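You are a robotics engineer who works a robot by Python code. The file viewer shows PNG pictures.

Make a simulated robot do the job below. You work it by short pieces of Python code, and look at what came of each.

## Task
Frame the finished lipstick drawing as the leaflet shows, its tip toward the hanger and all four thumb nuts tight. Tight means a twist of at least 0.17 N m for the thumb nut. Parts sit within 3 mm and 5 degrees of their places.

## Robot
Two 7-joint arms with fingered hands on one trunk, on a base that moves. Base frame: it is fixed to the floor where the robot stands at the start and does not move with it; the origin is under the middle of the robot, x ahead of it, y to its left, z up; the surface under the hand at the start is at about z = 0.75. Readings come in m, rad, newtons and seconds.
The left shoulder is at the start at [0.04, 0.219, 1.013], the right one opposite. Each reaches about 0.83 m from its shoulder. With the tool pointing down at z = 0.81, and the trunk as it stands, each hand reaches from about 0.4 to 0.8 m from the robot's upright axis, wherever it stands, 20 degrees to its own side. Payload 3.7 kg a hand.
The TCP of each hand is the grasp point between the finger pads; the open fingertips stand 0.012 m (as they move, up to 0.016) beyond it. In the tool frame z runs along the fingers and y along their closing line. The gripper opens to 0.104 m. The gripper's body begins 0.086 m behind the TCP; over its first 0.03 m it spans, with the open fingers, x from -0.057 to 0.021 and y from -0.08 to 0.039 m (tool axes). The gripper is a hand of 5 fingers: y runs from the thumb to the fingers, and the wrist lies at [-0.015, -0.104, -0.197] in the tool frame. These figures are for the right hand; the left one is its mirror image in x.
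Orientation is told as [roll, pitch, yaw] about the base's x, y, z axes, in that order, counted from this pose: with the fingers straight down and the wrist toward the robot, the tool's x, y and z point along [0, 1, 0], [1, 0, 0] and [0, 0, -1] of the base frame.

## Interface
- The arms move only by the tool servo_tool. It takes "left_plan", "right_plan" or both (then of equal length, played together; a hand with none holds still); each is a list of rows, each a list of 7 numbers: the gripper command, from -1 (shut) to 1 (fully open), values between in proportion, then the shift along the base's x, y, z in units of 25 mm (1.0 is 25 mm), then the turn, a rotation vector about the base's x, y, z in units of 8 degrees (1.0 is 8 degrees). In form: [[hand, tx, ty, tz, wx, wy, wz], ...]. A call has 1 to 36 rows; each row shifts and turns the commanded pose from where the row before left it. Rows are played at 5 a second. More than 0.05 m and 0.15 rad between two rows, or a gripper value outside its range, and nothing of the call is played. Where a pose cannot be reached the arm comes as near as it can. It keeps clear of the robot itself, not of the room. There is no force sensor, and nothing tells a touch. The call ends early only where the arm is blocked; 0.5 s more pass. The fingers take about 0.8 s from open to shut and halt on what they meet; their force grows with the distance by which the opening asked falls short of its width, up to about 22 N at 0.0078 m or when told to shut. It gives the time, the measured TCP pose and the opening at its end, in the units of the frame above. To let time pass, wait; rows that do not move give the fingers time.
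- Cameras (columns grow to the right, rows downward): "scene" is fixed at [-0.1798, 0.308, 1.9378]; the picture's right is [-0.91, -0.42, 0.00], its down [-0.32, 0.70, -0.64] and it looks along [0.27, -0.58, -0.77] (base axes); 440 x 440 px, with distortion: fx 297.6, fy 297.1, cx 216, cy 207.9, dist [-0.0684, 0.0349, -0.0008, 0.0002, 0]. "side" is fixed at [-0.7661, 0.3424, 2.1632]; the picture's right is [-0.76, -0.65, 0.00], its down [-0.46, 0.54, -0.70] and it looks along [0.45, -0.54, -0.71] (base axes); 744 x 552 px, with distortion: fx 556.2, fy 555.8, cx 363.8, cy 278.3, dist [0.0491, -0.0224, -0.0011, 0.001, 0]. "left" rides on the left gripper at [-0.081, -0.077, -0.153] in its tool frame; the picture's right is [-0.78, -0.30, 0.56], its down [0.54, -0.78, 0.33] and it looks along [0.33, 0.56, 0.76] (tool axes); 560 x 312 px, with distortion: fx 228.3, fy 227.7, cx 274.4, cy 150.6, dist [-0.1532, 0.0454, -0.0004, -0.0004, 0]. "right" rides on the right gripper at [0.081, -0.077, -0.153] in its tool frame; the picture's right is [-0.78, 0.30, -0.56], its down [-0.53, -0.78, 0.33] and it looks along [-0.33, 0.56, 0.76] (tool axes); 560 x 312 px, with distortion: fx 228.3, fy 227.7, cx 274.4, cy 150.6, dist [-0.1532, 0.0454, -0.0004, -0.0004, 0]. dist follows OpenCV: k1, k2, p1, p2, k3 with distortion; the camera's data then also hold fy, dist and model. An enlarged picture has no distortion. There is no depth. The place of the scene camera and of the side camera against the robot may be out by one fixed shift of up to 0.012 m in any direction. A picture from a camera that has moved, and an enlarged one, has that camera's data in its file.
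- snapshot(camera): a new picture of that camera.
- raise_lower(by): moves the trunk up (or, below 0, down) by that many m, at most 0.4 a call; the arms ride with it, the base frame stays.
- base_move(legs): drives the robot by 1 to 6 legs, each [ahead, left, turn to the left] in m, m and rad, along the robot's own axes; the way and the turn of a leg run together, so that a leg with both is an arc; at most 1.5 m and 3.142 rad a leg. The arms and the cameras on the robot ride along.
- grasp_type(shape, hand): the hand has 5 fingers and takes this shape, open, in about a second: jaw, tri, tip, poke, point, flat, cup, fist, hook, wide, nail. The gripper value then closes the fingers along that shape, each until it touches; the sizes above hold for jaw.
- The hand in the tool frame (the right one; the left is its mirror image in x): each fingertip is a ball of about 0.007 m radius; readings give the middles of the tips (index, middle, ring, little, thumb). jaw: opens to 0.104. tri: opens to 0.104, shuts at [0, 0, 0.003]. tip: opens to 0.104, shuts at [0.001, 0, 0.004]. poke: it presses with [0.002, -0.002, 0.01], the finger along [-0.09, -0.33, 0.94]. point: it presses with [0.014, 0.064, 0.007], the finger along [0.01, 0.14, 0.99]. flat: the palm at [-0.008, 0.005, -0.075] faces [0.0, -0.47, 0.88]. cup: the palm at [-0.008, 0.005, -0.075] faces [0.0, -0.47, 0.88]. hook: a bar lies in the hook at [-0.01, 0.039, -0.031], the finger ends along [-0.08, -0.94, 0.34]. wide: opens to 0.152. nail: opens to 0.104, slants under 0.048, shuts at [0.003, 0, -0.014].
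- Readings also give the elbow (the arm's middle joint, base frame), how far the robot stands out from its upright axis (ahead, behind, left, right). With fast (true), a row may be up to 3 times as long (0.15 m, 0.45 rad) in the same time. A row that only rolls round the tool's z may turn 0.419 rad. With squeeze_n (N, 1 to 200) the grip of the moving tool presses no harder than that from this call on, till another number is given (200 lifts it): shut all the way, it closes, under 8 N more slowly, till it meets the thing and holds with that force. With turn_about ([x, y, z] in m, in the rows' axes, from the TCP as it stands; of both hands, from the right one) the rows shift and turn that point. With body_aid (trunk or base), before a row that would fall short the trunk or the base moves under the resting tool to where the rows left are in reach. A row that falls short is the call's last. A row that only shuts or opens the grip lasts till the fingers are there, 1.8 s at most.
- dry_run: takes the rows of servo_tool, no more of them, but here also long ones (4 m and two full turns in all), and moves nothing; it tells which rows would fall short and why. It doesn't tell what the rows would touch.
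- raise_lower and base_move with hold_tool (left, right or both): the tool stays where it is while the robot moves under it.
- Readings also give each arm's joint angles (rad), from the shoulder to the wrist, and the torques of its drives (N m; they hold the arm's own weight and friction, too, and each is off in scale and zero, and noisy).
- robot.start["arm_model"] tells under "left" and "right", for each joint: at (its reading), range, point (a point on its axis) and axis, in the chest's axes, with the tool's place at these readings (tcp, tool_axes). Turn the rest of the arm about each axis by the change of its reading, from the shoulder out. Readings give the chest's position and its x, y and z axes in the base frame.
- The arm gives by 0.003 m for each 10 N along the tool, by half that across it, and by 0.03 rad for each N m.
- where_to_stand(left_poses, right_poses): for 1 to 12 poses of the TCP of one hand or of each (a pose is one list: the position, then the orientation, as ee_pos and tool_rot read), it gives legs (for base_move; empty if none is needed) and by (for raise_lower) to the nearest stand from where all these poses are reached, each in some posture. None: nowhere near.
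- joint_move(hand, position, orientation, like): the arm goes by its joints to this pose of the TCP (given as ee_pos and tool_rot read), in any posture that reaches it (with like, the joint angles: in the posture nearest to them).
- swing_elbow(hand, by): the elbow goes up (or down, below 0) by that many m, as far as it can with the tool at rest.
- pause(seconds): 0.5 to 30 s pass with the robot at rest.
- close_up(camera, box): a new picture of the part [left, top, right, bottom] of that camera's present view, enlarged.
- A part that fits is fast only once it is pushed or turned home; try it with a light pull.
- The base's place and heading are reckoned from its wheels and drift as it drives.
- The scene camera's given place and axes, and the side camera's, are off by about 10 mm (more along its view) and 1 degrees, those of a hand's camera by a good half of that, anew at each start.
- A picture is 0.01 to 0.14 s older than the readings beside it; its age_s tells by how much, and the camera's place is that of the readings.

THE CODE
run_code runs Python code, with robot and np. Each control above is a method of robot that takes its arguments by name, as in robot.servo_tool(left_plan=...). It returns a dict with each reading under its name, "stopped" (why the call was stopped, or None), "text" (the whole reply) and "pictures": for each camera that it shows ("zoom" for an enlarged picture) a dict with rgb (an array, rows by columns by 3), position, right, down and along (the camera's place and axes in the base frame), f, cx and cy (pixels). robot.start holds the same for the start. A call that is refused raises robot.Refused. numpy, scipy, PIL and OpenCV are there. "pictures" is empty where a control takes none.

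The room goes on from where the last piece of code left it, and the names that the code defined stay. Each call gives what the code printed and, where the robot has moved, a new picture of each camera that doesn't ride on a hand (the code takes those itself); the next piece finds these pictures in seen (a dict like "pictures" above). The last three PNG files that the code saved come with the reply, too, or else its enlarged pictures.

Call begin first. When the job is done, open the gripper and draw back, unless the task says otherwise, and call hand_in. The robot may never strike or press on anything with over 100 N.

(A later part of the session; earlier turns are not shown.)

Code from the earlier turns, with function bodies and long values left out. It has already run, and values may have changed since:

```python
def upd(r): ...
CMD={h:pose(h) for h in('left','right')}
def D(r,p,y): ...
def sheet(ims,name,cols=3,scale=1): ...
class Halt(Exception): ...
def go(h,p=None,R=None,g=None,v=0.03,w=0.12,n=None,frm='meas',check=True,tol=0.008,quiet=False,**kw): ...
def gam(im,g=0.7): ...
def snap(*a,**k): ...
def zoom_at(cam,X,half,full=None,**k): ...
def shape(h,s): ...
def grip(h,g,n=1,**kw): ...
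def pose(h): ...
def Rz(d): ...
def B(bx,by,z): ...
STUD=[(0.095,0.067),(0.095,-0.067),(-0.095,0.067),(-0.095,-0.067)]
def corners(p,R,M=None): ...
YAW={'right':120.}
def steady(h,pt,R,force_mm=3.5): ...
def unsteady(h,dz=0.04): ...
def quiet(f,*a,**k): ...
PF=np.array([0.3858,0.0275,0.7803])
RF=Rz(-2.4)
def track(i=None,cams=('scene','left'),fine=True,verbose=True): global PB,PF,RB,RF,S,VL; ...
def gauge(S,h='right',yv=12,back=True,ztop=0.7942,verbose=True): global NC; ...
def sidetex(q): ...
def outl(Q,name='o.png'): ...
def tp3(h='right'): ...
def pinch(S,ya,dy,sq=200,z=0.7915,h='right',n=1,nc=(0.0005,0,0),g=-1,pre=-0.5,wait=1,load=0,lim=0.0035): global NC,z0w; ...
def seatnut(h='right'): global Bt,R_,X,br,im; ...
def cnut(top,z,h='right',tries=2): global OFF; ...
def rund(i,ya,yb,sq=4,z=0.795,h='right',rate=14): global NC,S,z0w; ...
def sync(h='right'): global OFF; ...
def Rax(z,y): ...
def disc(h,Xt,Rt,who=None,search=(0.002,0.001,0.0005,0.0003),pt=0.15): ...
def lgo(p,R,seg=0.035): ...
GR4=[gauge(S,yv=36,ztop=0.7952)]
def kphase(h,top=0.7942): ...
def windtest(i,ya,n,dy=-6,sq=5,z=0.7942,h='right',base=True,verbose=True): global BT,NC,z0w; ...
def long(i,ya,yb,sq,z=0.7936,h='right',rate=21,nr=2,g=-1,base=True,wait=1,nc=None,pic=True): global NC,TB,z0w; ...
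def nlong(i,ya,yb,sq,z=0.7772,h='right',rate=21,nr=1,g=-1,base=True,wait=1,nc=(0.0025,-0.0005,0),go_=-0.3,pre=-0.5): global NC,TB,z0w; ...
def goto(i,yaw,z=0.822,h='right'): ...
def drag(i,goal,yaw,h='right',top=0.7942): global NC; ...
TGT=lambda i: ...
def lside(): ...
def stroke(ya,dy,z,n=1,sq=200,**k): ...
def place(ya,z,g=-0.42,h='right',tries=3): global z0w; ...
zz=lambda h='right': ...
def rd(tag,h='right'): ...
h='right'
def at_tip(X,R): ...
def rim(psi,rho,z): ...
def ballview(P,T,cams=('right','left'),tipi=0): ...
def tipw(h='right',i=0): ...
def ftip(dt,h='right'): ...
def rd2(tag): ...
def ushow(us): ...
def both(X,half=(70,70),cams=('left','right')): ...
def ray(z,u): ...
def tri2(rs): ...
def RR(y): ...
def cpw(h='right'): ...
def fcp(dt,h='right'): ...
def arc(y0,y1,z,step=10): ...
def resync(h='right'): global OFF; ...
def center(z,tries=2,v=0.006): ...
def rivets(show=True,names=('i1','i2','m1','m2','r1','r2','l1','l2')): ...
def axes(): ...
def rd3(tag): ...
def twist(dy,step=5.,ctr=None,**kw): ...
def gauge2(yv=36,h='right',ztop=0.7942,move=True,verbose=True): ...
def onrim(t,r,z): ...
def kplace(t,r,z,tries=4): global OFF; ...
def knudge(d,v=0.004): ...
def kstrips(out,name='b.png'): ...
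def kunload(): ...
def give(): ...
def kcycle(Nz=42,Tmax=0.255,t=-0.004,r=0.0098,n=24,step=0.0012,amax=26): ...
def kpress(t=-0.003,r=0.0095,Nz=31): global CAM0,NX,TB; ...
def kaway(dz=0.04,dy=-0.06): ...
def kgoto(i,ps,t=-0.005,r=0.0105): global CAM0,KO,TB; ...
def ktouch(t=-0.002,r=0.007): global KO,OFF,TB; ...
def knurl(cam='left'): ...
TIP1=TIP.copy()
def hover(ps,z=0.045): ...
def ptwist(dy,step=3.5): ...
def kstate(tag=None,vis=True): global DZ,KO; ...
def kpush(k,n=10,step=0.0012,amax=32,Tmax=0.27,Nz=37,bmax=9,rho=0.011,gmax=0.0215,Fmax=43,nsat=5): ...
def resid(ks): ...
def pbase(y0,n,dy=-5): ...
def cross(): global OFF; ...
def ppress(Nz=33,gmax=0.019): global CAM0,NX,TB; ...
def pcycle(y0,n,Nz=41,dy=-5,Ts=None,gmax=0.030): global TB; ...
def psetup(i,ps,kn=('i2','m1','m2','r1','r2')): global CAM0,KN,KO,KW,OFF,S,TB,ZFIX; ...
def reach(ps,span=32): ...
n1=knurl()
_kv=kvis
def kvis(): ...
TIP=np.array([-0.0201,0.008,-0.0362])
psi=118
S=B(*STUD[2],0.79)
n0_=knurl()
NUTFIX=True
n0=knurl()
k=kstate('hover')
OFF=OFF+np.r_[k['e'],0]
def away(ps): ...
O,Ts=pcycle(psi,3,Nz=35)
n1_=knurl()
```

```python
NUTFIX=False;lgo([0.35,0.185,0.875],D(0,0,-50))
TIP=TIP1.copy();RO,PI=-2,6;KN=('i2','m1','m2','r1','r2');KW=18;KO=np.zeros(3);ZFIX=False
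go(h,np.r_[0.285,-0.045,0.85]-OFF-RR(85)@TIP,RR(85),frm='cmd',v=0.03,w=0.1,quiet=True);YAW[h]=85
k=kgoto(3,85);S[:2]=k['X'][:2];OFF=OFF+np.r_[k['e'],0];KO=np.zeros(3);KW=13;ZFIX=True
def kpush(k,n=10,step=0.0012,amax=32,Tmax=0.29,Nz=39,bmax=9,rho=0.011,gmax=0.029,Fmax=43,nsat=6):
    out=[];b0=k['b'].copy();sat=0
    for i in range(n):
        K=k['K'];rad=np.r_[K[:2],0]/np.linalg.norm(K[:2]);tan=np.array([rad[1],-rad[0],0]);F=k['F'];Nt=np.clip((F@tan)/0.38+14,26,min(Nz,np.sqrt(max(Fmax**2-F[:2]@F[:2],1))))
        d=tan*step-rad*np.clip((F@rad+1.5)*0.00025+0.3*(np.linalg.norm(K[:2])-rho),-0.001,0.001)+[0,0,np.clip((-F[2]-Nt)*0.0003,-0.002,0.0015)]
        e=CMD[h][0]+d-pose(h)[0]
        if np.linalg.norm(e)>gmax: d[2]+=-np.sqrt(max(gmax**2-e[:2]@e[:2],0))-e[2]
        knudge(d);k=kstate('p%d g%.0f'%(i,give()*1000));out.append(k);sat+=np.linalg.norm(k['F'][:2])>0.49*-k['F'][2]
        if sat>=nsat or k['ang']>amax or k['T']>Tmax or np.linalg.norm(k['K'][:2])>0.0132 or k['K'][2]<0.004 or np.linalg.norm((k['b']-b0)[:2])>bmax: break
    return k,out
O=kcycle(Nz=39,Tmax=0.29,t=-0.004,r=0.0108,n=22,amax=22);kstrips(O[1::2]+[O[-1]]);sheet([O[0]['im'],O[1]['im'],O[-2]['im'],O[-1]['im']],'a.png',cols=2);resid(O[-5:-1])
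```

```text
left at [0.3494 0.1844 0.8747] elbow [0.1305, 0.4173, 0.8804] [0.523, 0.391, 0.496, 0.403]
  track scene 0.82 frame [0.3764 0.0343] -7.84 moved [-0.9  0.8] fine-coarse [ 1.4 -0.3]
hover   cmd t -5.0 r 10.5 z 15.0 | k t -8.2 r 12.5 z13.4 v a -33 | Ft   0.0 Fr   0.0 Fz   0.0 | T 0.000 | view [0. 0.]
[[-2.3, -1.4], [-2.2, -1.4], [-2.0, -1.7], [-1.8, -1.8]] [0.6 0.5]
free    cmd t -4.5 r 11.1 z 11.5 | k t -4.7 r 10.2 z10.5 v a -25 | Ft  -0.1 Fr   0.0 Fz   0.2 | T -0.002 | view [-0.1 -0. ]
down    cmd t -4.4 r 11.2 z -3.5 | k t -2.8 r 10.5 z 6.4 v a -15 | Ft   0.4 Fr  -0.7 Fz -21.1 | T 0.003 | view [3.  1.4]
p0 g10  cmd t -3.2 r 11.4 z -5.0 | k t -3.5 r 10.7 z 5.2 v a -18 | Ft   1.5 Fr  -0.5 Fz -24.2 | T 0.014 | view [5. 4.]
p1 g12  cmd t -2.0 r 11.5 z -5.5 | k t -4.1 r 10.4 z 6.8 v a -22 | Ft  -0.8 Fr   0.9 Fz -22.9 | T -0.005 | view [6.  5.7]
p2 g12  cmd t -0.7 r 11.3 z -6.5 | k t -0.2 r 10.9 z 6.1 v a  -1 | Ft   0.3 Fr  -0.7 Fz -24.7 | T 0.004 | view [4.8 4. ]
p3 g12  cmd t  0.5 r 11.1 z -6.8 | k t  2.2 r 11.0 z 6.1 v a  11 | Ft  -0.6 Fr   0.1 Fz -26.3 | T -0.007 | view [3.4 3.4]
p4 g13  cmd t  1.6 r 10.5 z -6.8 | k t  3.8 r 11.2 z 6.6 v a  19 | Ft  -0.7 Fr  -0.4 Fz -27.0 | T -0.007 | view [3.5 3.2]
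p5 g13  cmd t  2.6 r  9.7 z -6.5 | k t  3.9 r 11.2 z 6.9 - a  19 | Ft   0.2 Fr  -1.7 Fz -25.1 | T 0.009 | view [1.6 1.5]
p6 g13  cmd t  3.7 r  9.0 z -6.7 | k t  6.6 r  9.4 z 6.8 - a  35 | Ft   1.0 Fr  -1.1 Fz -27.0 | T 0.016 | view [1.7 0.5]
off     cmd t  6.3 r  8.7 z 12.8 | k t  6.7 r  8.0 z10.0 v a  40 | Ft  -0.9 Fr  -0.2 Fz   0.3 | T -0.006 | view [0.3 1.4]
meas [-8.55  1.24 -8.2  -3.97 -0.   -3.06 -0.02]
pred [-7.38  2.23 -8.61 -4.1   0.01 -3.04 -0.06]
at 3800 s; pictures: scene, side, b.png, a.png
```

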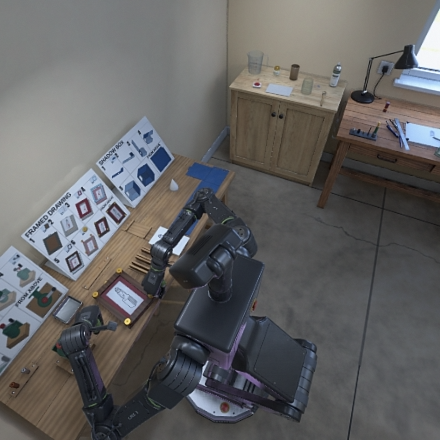

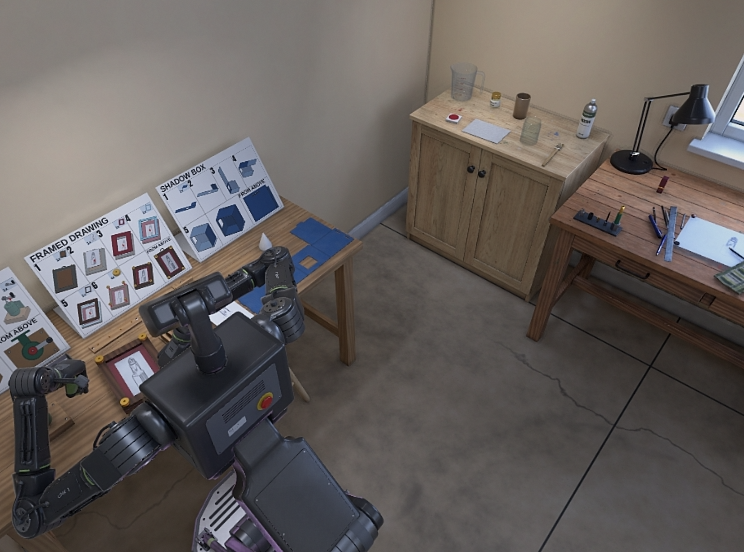

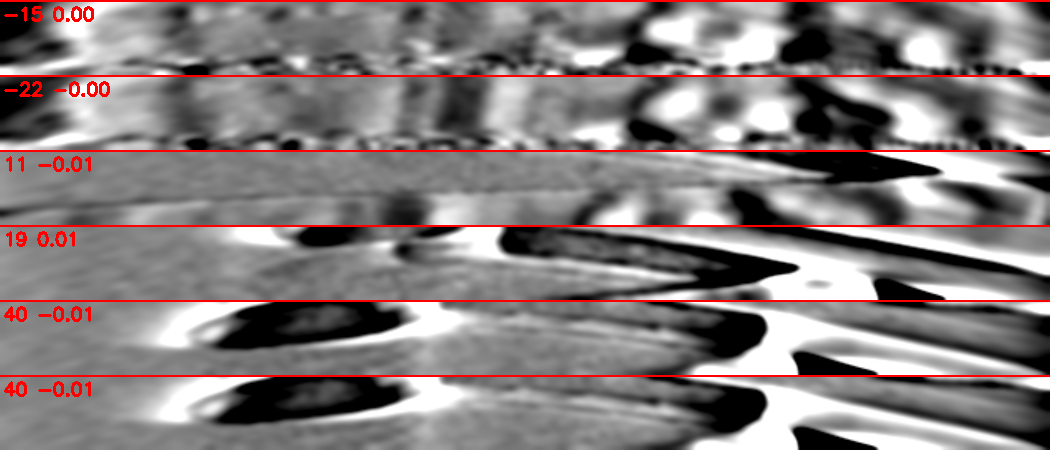

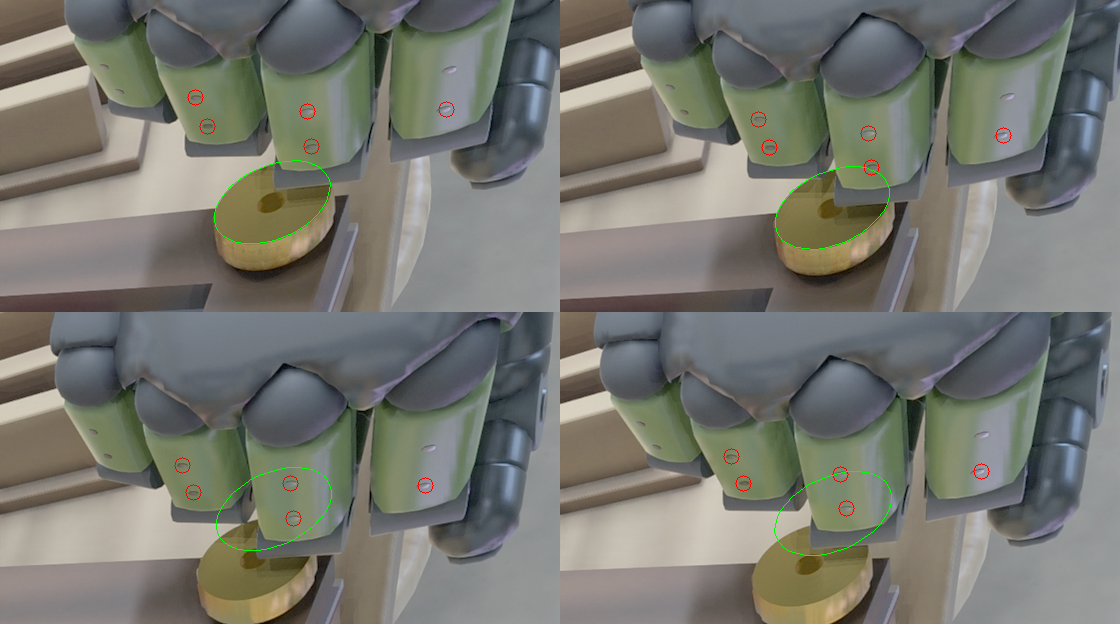

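```python
knudge([0,0,0.035],v=0.015);knudge([0.02,-0.06,0.0],v=0.03)
try: track(3)
except Halt as e: print(e)
sheet([zoom_at('scene',corners(PF,RF),60)['rgb'],gam(snap('left')['rgb'],0.6),gam(zoom_at('left',corners(PF,RF),150)['rgb'],0.6)],'a.png',cols=2)
```

```text
track scene 0.81 frame [0.3823 0.0416] -10.75 moved [5.9 7.4] fine-coarse [ 1.5 -0.7]
at 3803 s; pictures: scene, side, a.png
```

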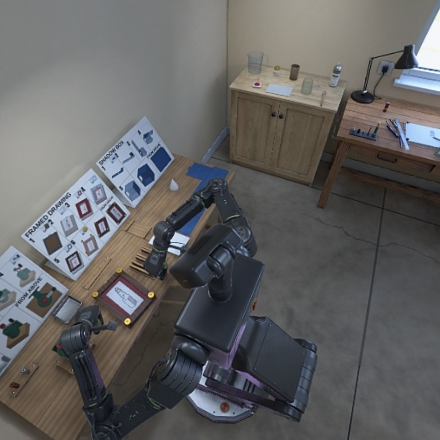

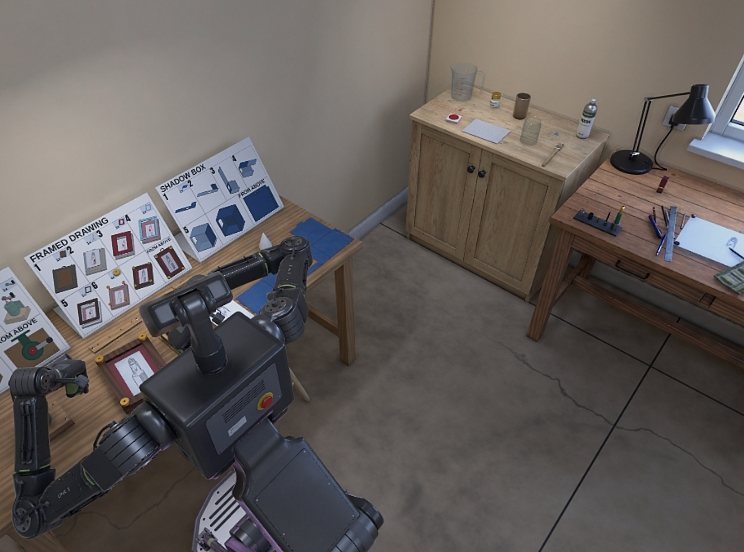

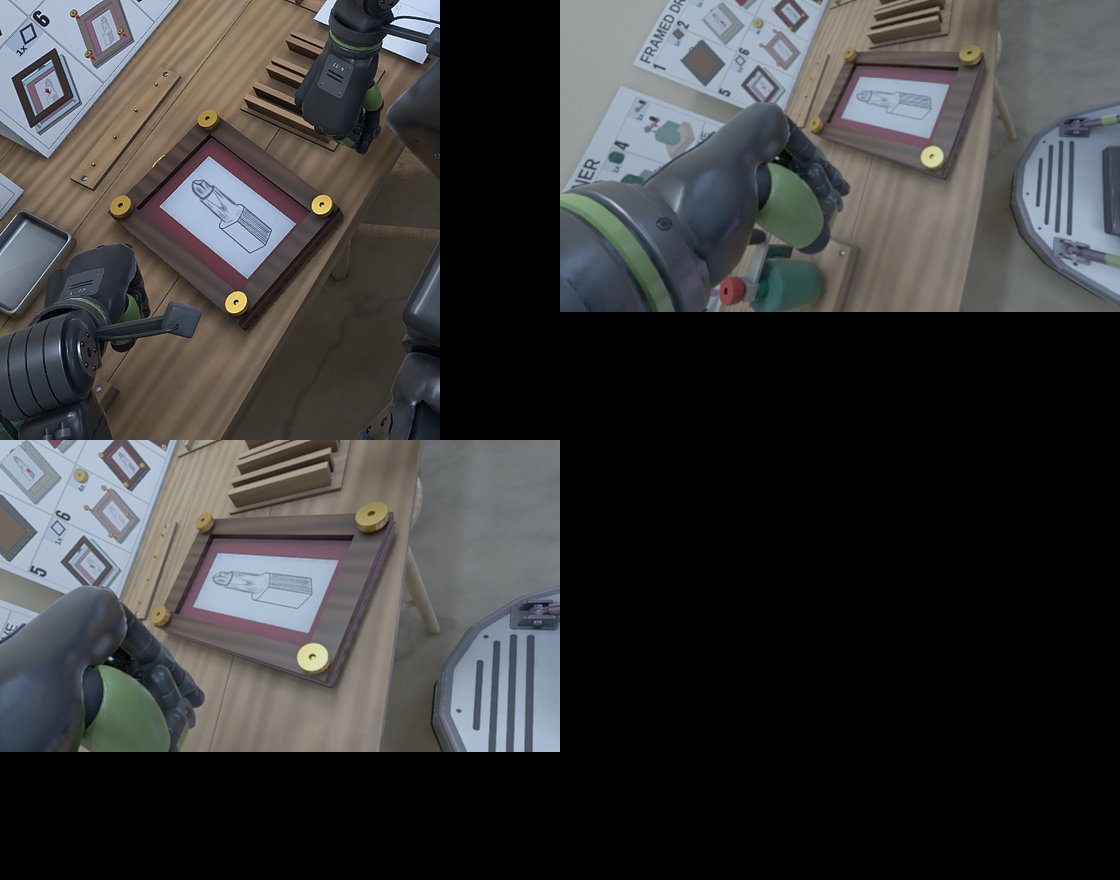

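```python
go(h,[0.29,-0.04,0.86],D(0,0,100),frm='cmd',v=0.03,quiet=True);YAW[h]=100
shape(h,'tri');quiet(grip,h,-0.4);OFF=np.array([-0.0005,0.001,0.001])
TGT=lambda i:np.array([0.3855,0.0205])+(Rz(-4.6)@np.r_[STUD[i],0])[:2]
def offs(): print('to go FL',((TGT(0)-B(*STUD[0],0.79)[:2])*1000).round(1),'NR',((TGT(3)-B(*STUD[3],0.79)[:2])*1000).round(1))
offs();drag(3,TGT(3),105);offs()
sheet([zoom_at('scene',corners(PF,RF),60)['rgb'],gam(snap('left')['rgb'],0.6)],'a.png',cols=2)
```

```text
to go FL [-1.4 -8.5] NR [ 10.5 -31.5]
sep 33.5 30.9
  track scene 0.85 frame [0.3851 0.0262] -2.45 moved [  2.9 -15.4] fine-coarse [ 1.2 -0.5]
to go FL [ 3.6 -7.7] NR [-0.4 -1. ]
at 3816 s; pictures: scene, side, a.png
```

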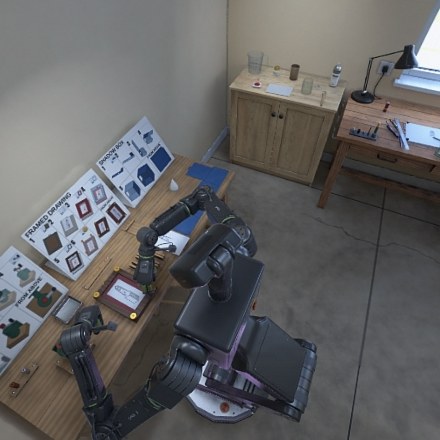

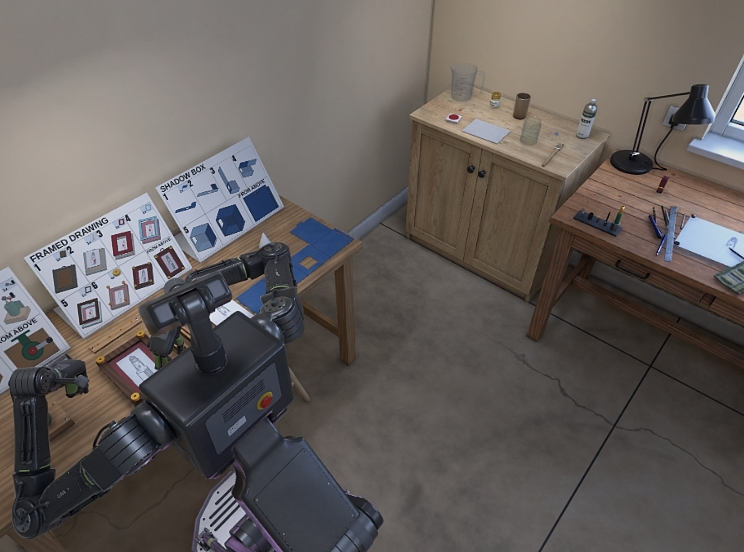

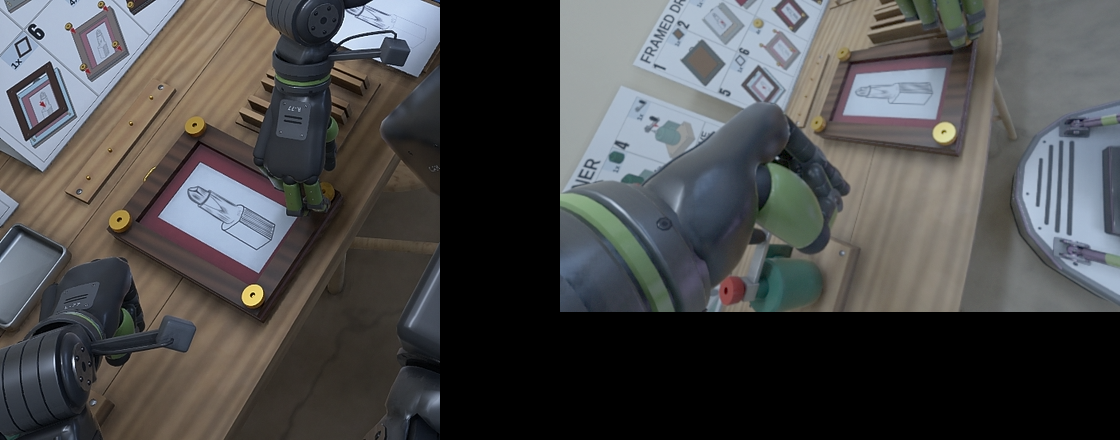

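```python
sync(h);q=gauge(S,yv=36);GR4.append(q)
go(h,[0.29,-0.06,0.86],D(0,0,70),frm='cmd',v=0.03,quiet=True);YAW[h]=70;shape(h,'fist');upd(robot.pause(seconds=1.5))
pt=B(-0.04,0.066,0.78)
lgo([pt[0],pt[1],0.84],D(0,0,-50));steady('left',pt,D(0,0,-50),force_mm=7)
TIP=TIP1.copy();RO,PI=-2,6;KN=('m1','m2','r1','r2','i2');KW=18;KO=np.zeros(3);ZFIX=False;OFF=np.array([-0.0015,0.0005,0.001])
k=kgoto(3,75);sheet([k['im']],'a.png',cols=1,scale=2)
```

```text
depth 3.849 (floc 3.861) phase 14.1 (amp 0.117) nut-S [0.6 0.2]
left at [0.3472 0.095  0.8403] elbow [0.1521, 0.3629, 0.8536] [0.472, 0.392, 0.438, 0.516]
 steady tip [0.346  0.093  0.7874] shoulder 10.87 -> 6.63 elbow [0.1234, 0.3686, 0.8326]
  track scene 0.66 frame [0.3851 0.0265] -2.51 moved [-0.1  0.3] fine-coarse [1.1 0.3]
hover   cmd t -5.0 r 10.5 z 15.0 | k t -7.1 r 13.4 z13.1 v a -28 | Ft   0.0 Fr   0.0 Fz   0.0 | T 0.000 | view [0. 0.]
[[-1.8, 0.3], [-1.7, 0.1], [-1.6, 0.5], [-1.5, 0.9]] [0.7 0.4]
at 3833 s; pictures: scene, side, a.png
```

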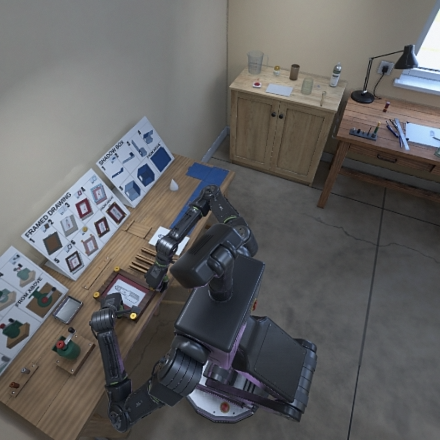

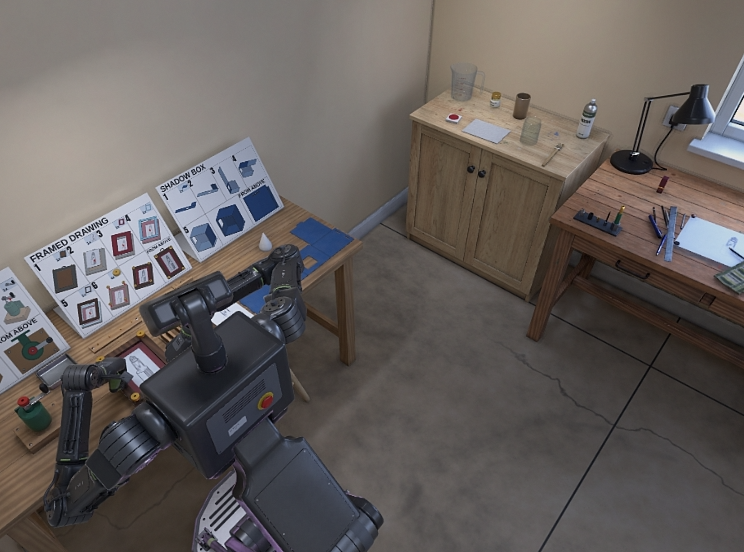

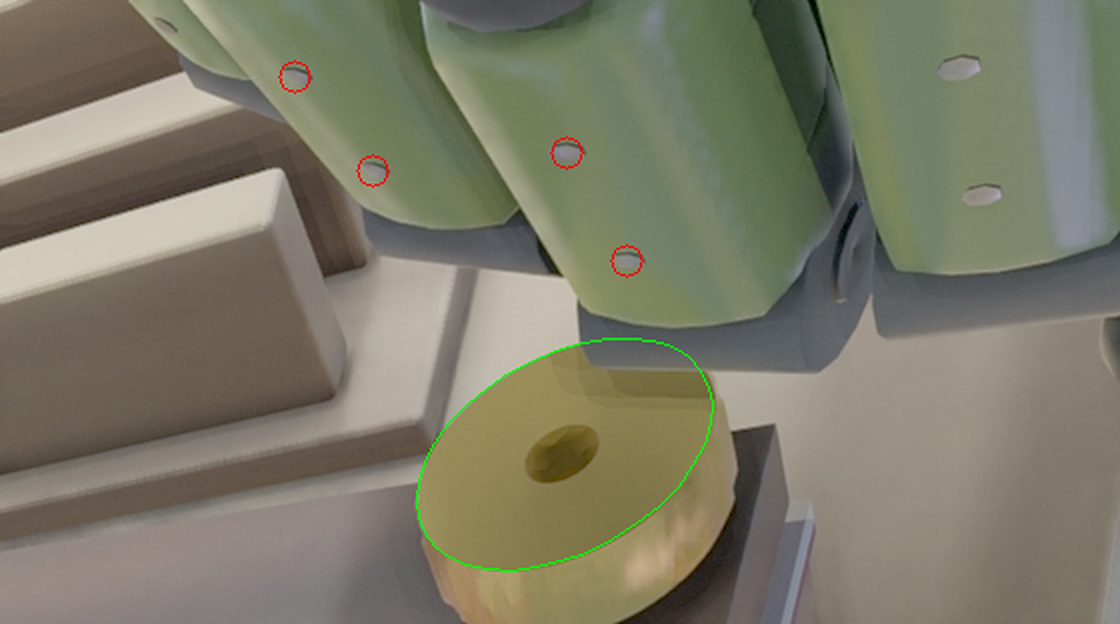

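```python
S[:2]=k['X'][:2];OFF=OFF+np.r_[k['e'],0];KO=np.zeros(3);KW=14;ZFIX=True;KN=('m1','m2','r1','r2')
kpush.__defaults__=(10,0.0012,32,0.29,39,9,0.0108,0.029,43,6)
O=kcycle(Nz=39,Tmax=0.29,t=-0.003,r=0.0103,n=22,amax=24);kstrips(O[1::2]+[O[-1]]);sheet([O[0]['im'],O[1]['im'],O[-2]['im'],O[-1]['im']],'a.png',cols=2);resid(O[-5:-1])
```

```text
free    cmd t -2.0 r 10.1 z 12.2 | k t -3.8 r  9.6 z10.4 v a -21 | Ft  -0.3 Fr  -0.0 Fz   0.4 | T -0.003 | view [0. 0.]
down    cmd t -1.8 r 10.1 z -5.8 | k t -0.6 r 11.9 z 5.5 - a  -3 | Ft  -2.6 Fr  -0.5 Fz -21.6 | T -0.030 | view [ 1.3 -0.4]
p0 g11  cmd t -0.5 r  9.6 z -7.2 | k t  2.5 r 12.0 z 3.8 v a  12 | Ft  -0.5 Fr  -1.0 Fz -24.2 | T -0.004 | view [ 1.7 -0.4]
off     cmd t  0.8 r 12.0 z  9.8 | k t -1.0 r 11.6 z 9.2 v a  -5 | Ft  -0.4 Fr   0.0 Fz  -0.1 | T -0.004 | view [-0.1  0.1]
meas [-4.9   1.62 -5.01 -2.5   0.25 -1.9  -0.03]
pred [-4.54  1.65 -5.12 -2.5   0.25 -1.89 -0.04]
at 3843 s; pictures: scene, side, b.png, a.png
```

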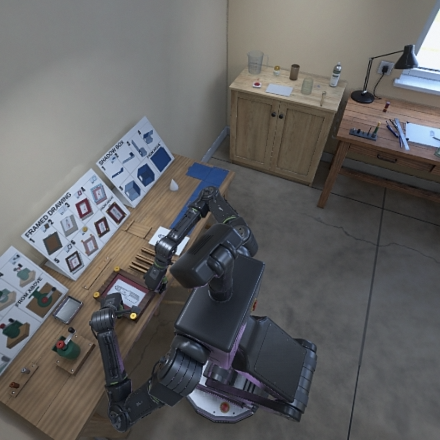

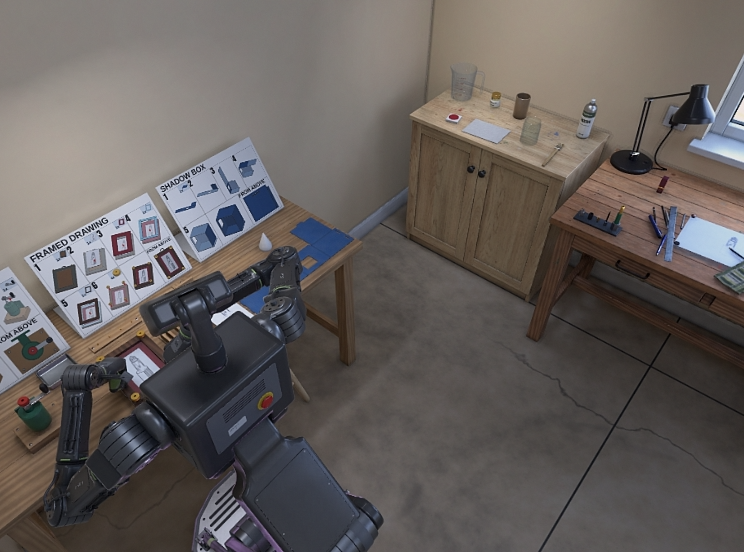

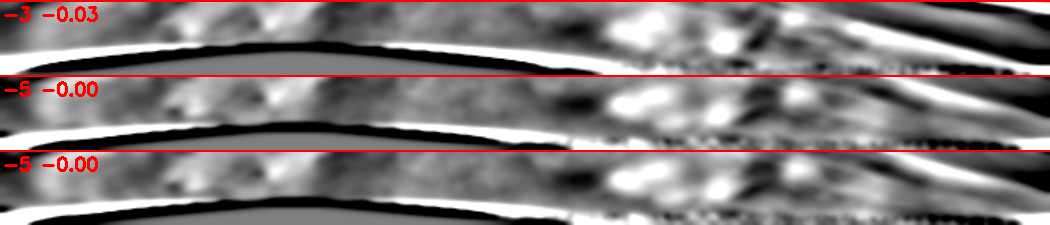

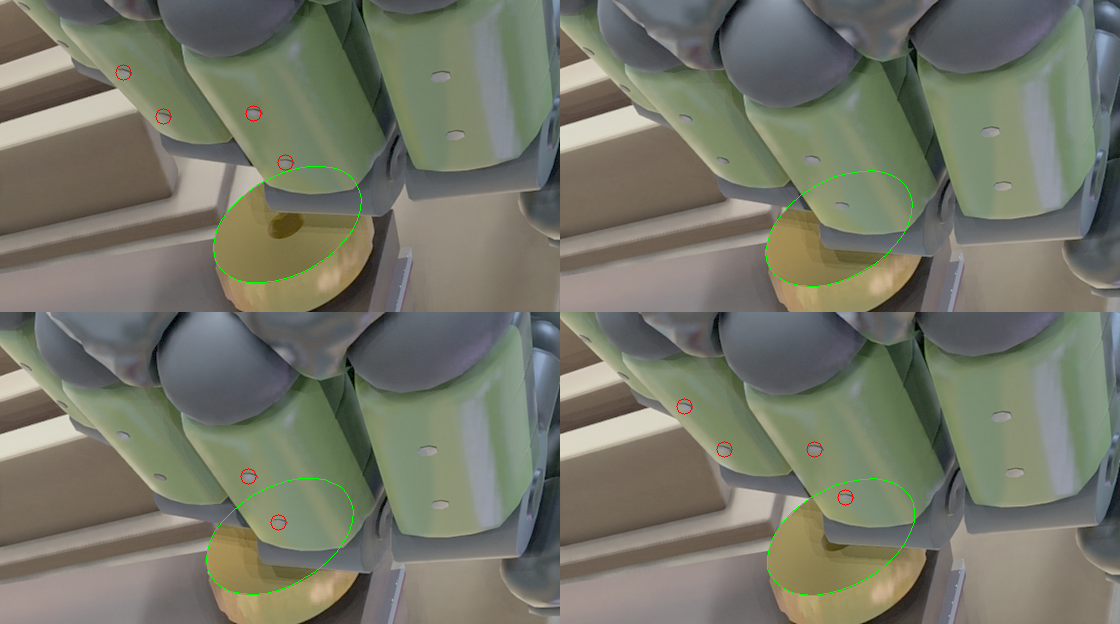

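```python
OFF=OFF+[0,0,0.002];KO=np.zeros(3);TB=None;KW=20;k=kstate('hover');OFF=OFF+np.r_[k['e'],0];KO=np.zeros(3);KW=18
O=kcycle(Nz=39,Tmax=0.29,t=-0.003,r=0.0103,n=22,amax=24);kstrips(O[1::2]+[O[-1]]);sheet([O[0]['im'],O[1]['im'],O[-2]['im'],O[-1]['im']],'a.png',cols=2);resid(O[-5:-1])
```

```text
hover   cmd t  0.8 r 12.0 z 11.8 | k t  0.9 r 13.1 z11.2 v a   4 | Ft   0.0 Fr   0.0 Fz   0.0 | T 0.000 | view [-0.1  0.1]
free    cmd t -1.8 r  9.0 z 12.3 | k t -2.3 r 10.5 z11.6 v a -12 | Ft  -0.2 Fr   0.1 Fz   0.2 | T -0.002 | view [-0.   0.1]
down    cmd t -2.1 r  9.0 z -2.7 | k t -1.5 r 10.8 z 7.5 v a  -8 | Ft  -1.4 Fr  -0.1 Fz -20.0 | T -0.015 | view [ 1.2 -0. ]
p0 g12  cmd t -0.8 r  8.8 z -4.5 | k t  0.8 r 11.5 z 8.0 v a   4 | Ft  -0.4 Fr  -0.8 Fz -22.1 | T -0.004 | view [ 1.6 -0.4]
p1 g11  cmd t  0.4 r  8.3 z -5.6 | k t  1.9 r 11.4 z 6.2 v a   9 | Ft  -2.5 Fr  -1.0 Fz -23.4 | T -0.027 | view [ 1.8 -0.3]
p2 g12  cmd t  1.5 r  7.9 z -6.4 | k t  3.8 r 10.5 z 6.0 v a  20 | Ft  -2.5 Fr  -0.6 Fz -25.7 | T -0.024 | view [ 1.9 -0.3]
p3 g14  cmd t  2.6 r  7.3 z -6.5 | k t  4.9 r 10.6 z 7.0 v a  25 | Ft  -1.1 Fr  -0.8 Fz -25.0 | T -0.007 | view [ 2.  -0.2]
off     cmd t  5.4 r 10.5 z 13.0 | k t  4.1 r 12.6 z11.9 v a  18 | Ft  -0.3 Fr   0.1 Fz  -0.0 | T -0.004 | view [-0.1  0.2]
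meas [-8.02  2.18 -7.83 -4.01  0.4  -3.   -0.06]
pred [-7.23  2.59 -8.11 -4.    0.4  -2.99 -0.06]
at 3856 s; pictures: scene, side, b.png, a.png
```

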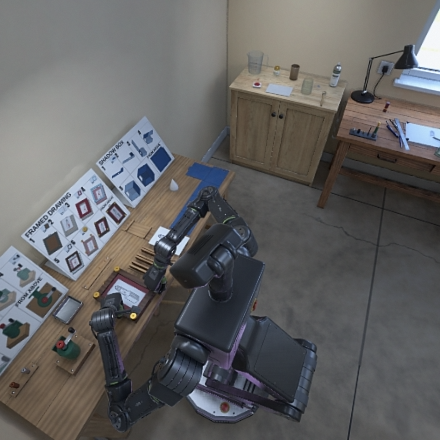

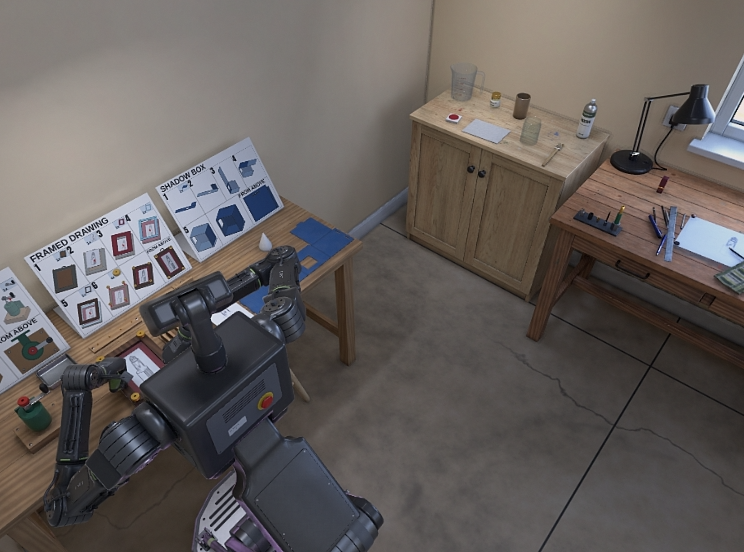

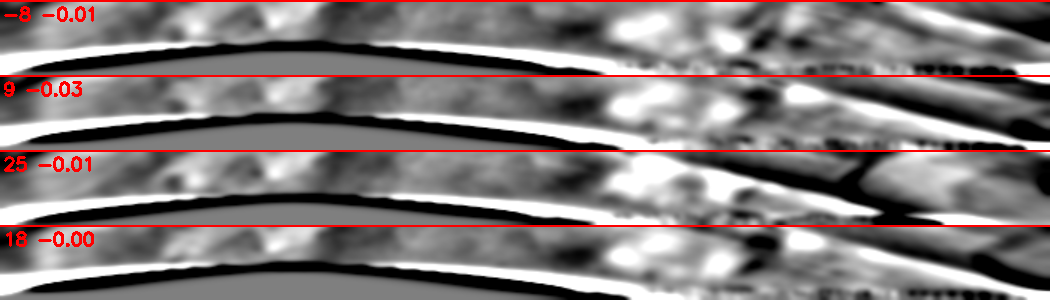

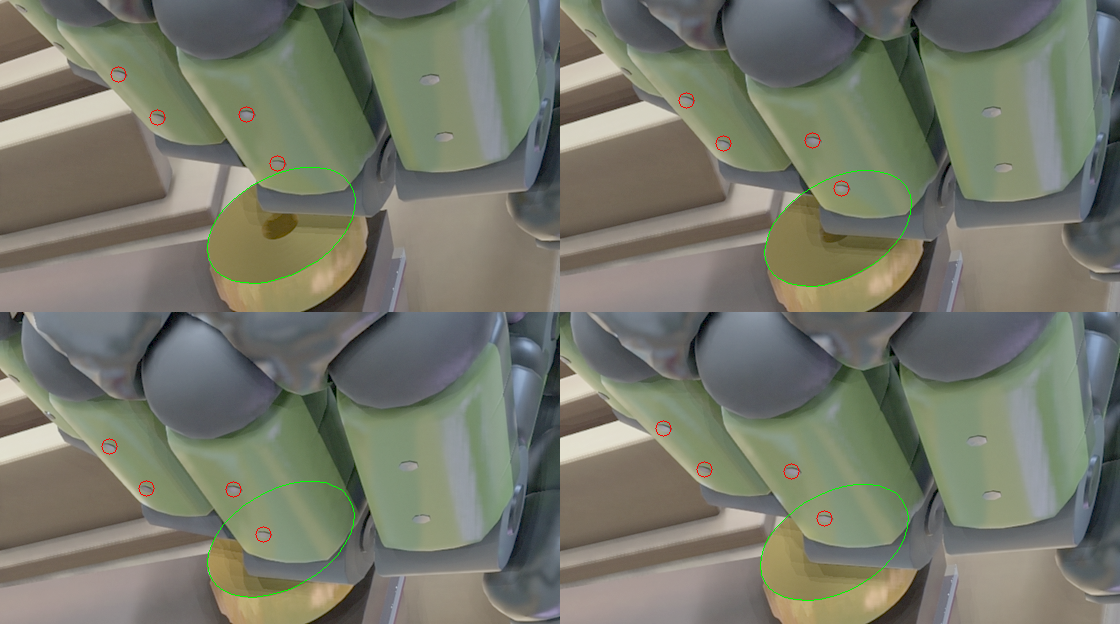

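```python
import inspect
r=knudge([0,0,0.04],v=0.015)
print(pose('right'), pose('left'))
unsteady('left',0.06)
lgo([0.35,0.185,0.885],D(0,0,-50))
print(pose('right'), pose('left'))
```

```text
(array([ 0.2633, -0.0552,  0.8172]), array([[-0.9661,  0.2578,  0.0117],
       [ 0.255 ,  0.9606, -0.1106],
       [-0.0398, -0.1038, -0.9938]])) (array([0.3496, 0.0945, 0.7903]), array([[ 0.7659,  0.6429,  0.0053],
       [ 0.643 , -0.7659, -0.0047],
       [ 0.001 ,  0.007 , -1.    ]]))
left at [0.3517 0.186  0.8862] elbow [0.1393, 0.4166, 0.8865] [0.478, 0.392, 0.494, 0.494]
(array([ 0.2643, -0.0541,  0.8166]), array([[-0.9661,  0.2578,  0.0098],
       [ 0.2552,  0.9606, -0.11  ],
       [-0.0378, -0.1038, -0.9939]])) (array([0.3517, 0.186 , 0.8862]), array([[ 0.7659,  0.643 , -0.0029],
       [ 0.643 , -0.7659, -0.0012],
       [-0.003 , -0.001 , -1.    ]]))
at 3862 s; pictures: scene, side
```

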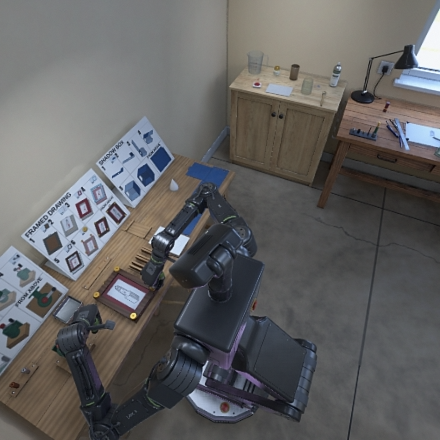

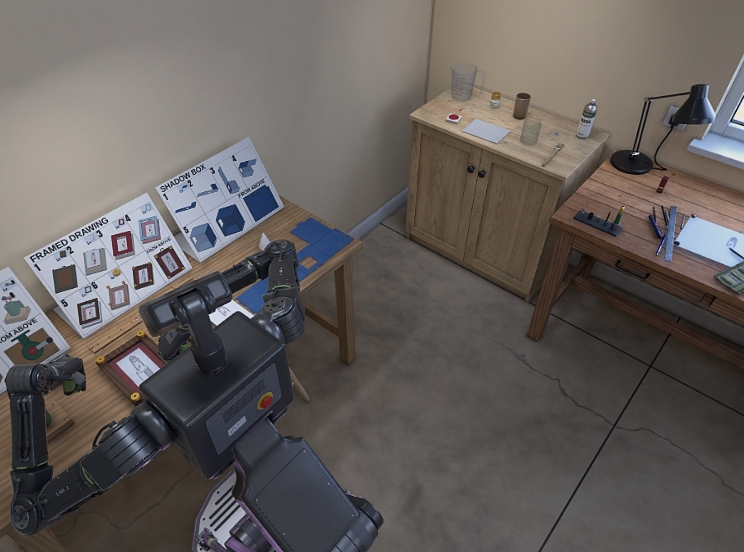

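```python
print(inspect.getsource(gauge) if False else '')
go(h,[0.29,-0.04,0.86],D(0,0,70),frm='cmd');YAW[h]=70
shape(h,'tri'); grip(h,-0.4)
print('OFF',OFF)
print(pose(h))
r=track(3)
print(r, S)
```

```text
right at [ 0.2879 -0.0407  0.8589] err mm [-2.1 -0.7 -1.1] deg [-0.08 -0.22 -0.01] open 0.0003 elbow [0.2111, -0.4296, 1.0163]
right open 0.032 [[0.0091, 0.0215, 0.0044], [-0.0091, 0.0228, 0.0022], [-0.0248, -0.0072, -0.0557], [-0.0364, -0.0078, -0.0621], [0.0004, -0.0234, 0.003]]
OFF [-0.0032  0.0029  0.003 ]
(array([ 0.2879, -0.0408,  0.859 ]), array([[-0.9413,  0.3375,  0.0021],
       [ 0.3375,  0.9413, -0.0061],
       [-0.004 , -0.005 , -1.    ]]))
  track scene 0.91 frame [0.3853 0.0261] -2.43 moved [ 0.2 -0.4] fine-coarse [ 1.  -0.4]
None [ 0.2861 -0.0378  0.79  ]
at 3866 s; pictures: scene, side, 15070_zoom.png, 15072_zoom.png, 15074_zoom.png
```

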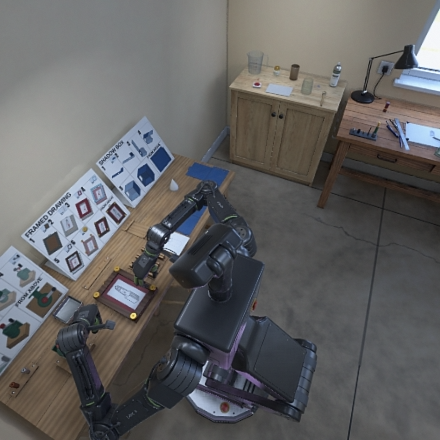

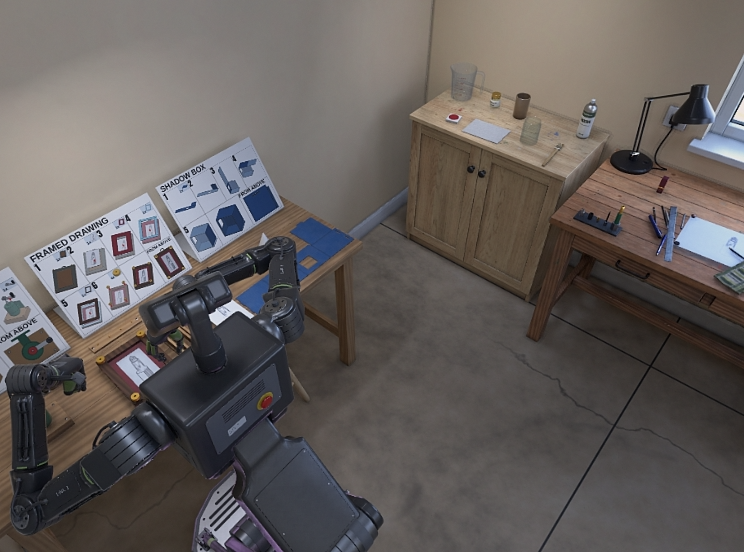

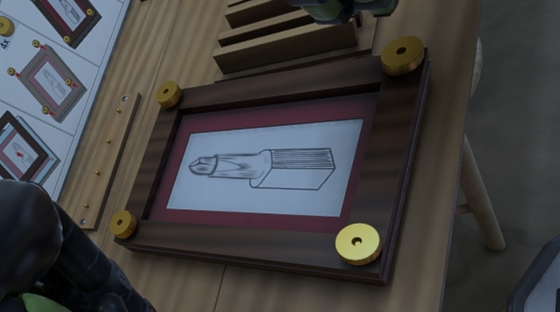

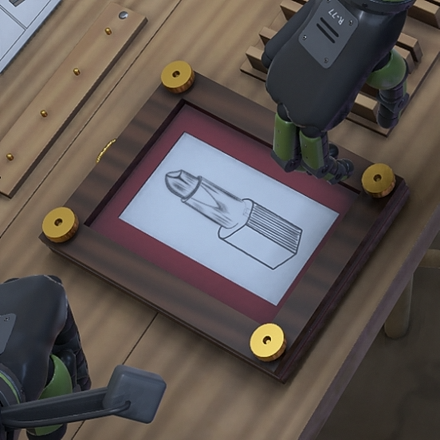

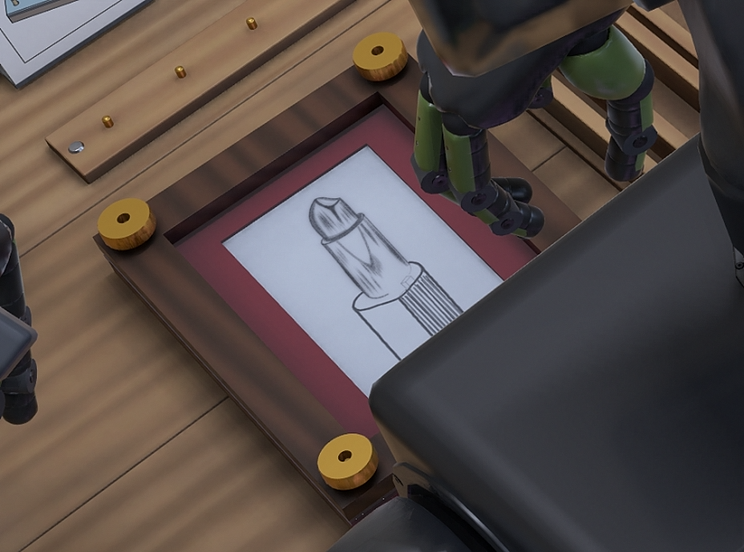

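```python
OFF[:]=[-0.0005,0.001,0.001]
sync(h)
r=gauge(S,yv=36)
print(r, pose(h)[0])
```

```text
depth 3.797 (floc 3.810) phase 14.2 (amp 0.122) nut-S [0.5 0.3]
{'d': np.float64(3.79689299703401), 'ph': np.float64(14.215278492397477), 'im': array([[[227, 214, 196],
        [228, 215, 196],
        [228, 215, 196],
        ...,
        [207, 194, 176],
        [207, 194, 176],
        [207, 194, 176]],

       [[228, 215, 196],
        [228, 215, 196],
        [228, 216, 197],
        ...,
        [207, 194, 176],
        [207, 194, 176],
        [207, 194, 176]],

       [[228, 215, 196],
        [228, 216, 197],
        [228, 216, 197],
        ...,
        [207, 195, 176],
        [207, 195, 176],
        [207, 195, 176]],

       ...,

       [[255, 255, 255],
        [255, 255, 255],
        [255, 255, 255],
        ...,
        [244, 238, 224],
        [244, 238, 222],
        [244, 238, 222]],

       [[255, 255, 255],
        [255, 255, 255],
        [255, 255, 255],
        ...,
        [245, 239, 224],
        [244, 239, 224],
        [244, 239, 222]],

       [[255, 255, 255],
        [255, 255, 255],
        [255, 255, 255],
        ...,
        [245, 239, 224],
        [245, 239, 224],
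        [245, 239, 224]]], shape=(320, 320, 3), dtype=uint8), 'st': array([[[255, 255, 255],
        [255, 255, 255],
        [255, 255, 255],
        ...,
        [255, 255, 243],
        [255, 255, 243],
        [255, 255, 243]],

       [[255, 255, 255],
        [255, 255, 255],
        [255, 255, 255],
        ...,
        [255, 255, 243],
        [255, 255, 243],
        [255, 255, 243]],

       [[255, 255, 255],
        [255, 255, 255],
        [255, 255, 255],
        ...,
        [255, 255, 243],
        [255, 255, 242],
        [255, 255, 242]],

       ...,

       [[139, 135, 147],
        [139, 134, 146],
        [137, 133, 144],
        ...,
        [115, 106, 109],
        [115, 106, 109],
        [115, 106, 110]],

       [[140, 136, 147],
        [139, 135, 146],
        [138, 134, 145],
        ...,
        [116, 106, 110],
        [116, 106, 110],
        [117, 106, 111]],

       [[140, 136, 147],
        [139, 135, 146],
        [138, 134, 145],
        ...,
        [117, 107, 111],
        [117, 106, 111],
        [117, 106, 111]]], shape=(105, 576, 3), dtype=uint8), 'zq': {'position': array([ 0.2368, -0.0197,  0.9661]), 'right': array([ 0.6949, -0.4501,  0.5608]), 'down': array([-0.3156, -0.8916, -0.3246]), 'along': array([ 0.6462,  0.0485, -0.7616]), 'f': 1187.9, 'cx': 692.8, 'cy': -260.4, 'age_s': 0.099, 'rgb': array([[[119, 105,  93],
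        [121, 105,  92],
        [118, 101,  88],
        ...,
        [ 46,  41,  40],
        [ 46,  41,  40],
        [ 45,  40,  40]],

       [[120, 106,  93],
        [117, 103,  89],
        [117, 101,  88],
        ...,
        [ 47,  42,  39],
        [ 46,  41,  39],
        [ 45,  39,  39]],

       [[119, 104,  91],
        [118, 103,  90],
        [117, 102,  89],
        ...,
        [ 46,  40,  37],
        [ 45,  39,  37],
        [ 46,  39,  37]],

       ...,

       [[112, 100,  86],
        [112,  99,  86],
        [112, 100,  86],
        ...,
        [ 44,  49,  41],
        [ 35,  37,  36],
        [ 37,  38,  40]],

       [[111,  98,  84],
        [111,  98,  84],
        [110,  97,  84],
        ...,
        [ 43,  48,  40],
        [ 38,  40,  39],
        [ 37,  38,  40]],

       [[112,  99,  84],
        [111,  98,  84],
        [111,  98,  85],
        ...,
        [ 43,  48,  39],
        [ 36,  38,  37],
        [ 38,  38,  40]]], shape=(312, 560, 3), dtype=uint8), 'cam': 'right', 'tcp': (array([ 0.3417, -0.0437,  0.8166]), array([[-0.5839,  0.8118, -0.0005],
       [ 0.8118,  0.5839, -0.0028],
       [-0.002 , -0.002 , -1.    ]])), 'raw': (array([ 0.2339, -0.024 ,  0.9693]), array([[ 0.6931, -0.321 ,  0.6454],
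       [-0.4574, -0.8879,  0.0496],
       [ 0.5571, -0.3296, -0.7622]]))}, 'X': array([ 0.2866, -0.0375,  0.7942])} [ 0.2875 -0.0408  0.8577]
at 3869 s; pictures: scene, side, 15091_zoom.png, 15092_zoom.png, 15093_zoom.png
```

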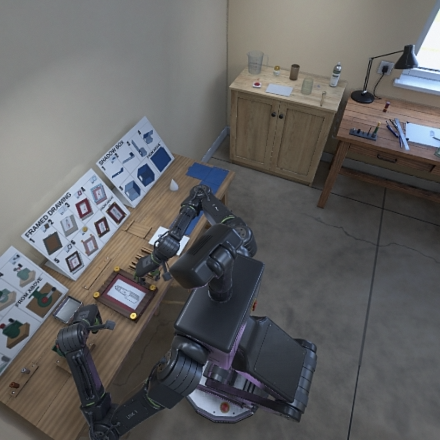

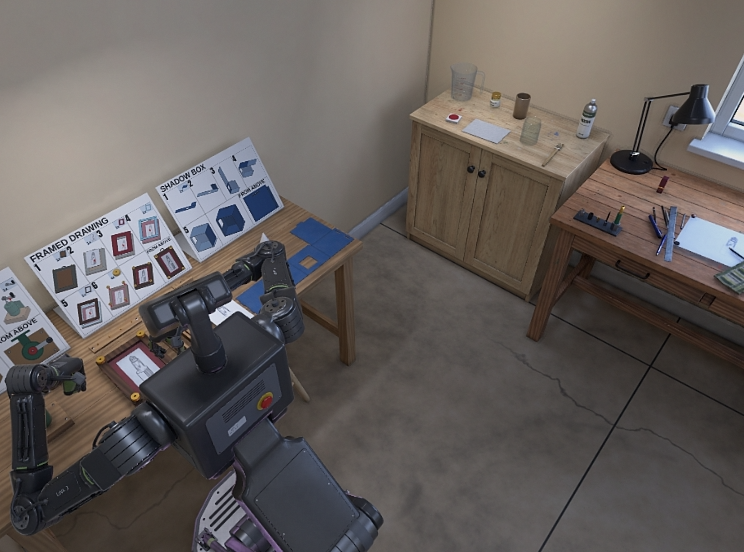

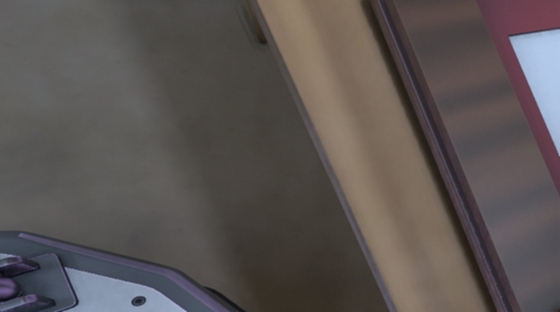

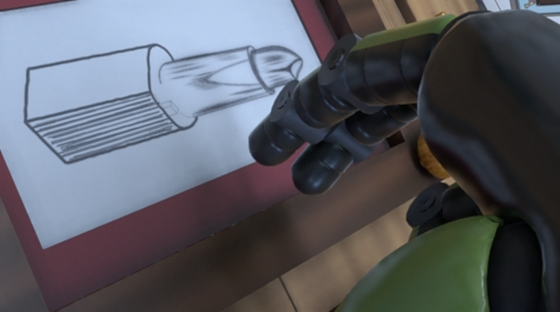

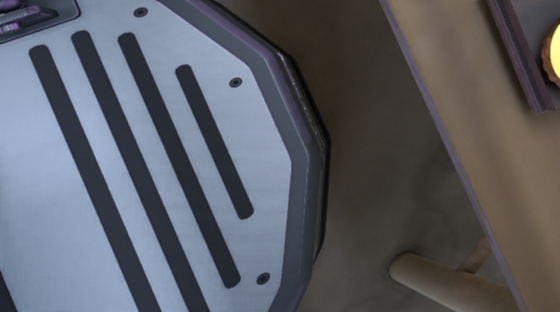

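```python
from PIL import Image
go(h,[0.29,-0.16,0.93],D(0,0,60),frm='cmd')
shape(h,'jaw'); grip(h,1.0,n=3)
print(pose('right')[0], pose('left')[0])
st=robot.start['pictures']
print(st.keys())
a=robot.snapshot(camera='scene')['pictures']['scene']['rgb']
b=robot.snapshot(camera='side')['pictures']['side']['rgb']
def crop(im,box,s):
    return np.array(Image.fromarray(im).crop(box).resize(((box[2]-box[0])*s,(box[3]-box[1])*s),Image.LANCZOS))
Image.fromarray(np.hstack([crop(st['scene']['rgb'],(0,130,250,440),3),crop(a,(0,130,250,440),3)])).save('cmp_scene.png')
Image.fromarray(np.hstack([crop(st['side']['rgb'],(0,130,380,552),2),crop(b,(0,130,380,552),2)])).save('cmp_side.png')
```

```text
right at [ 0.2893 -0.1604  0.9301] err mm [-0.7 -0.4  0.1] deg [ 0.03 -0.28 -0.09] open 0.0306 elbow [0.1087, -0.5128, 1.0598]
right open 0.1025 [[0.0052, 0.0582, 0.0029], [-0.0105, 0.0592, 0.0048], [-0.0282, 0.0595, 0.001], [-0.0416, 0.054, -0.0186], [-0.0005, -0.0598, 0.0021]]
[ 0.2892 -0.1604  0.9298] [0.3508 0.1849 0.8848]
dict_keys(['scene', 'right', 'left', 'side'])
at 3873 s; pictures: scene, side, cmp_scene.png, cmp_side.png
```

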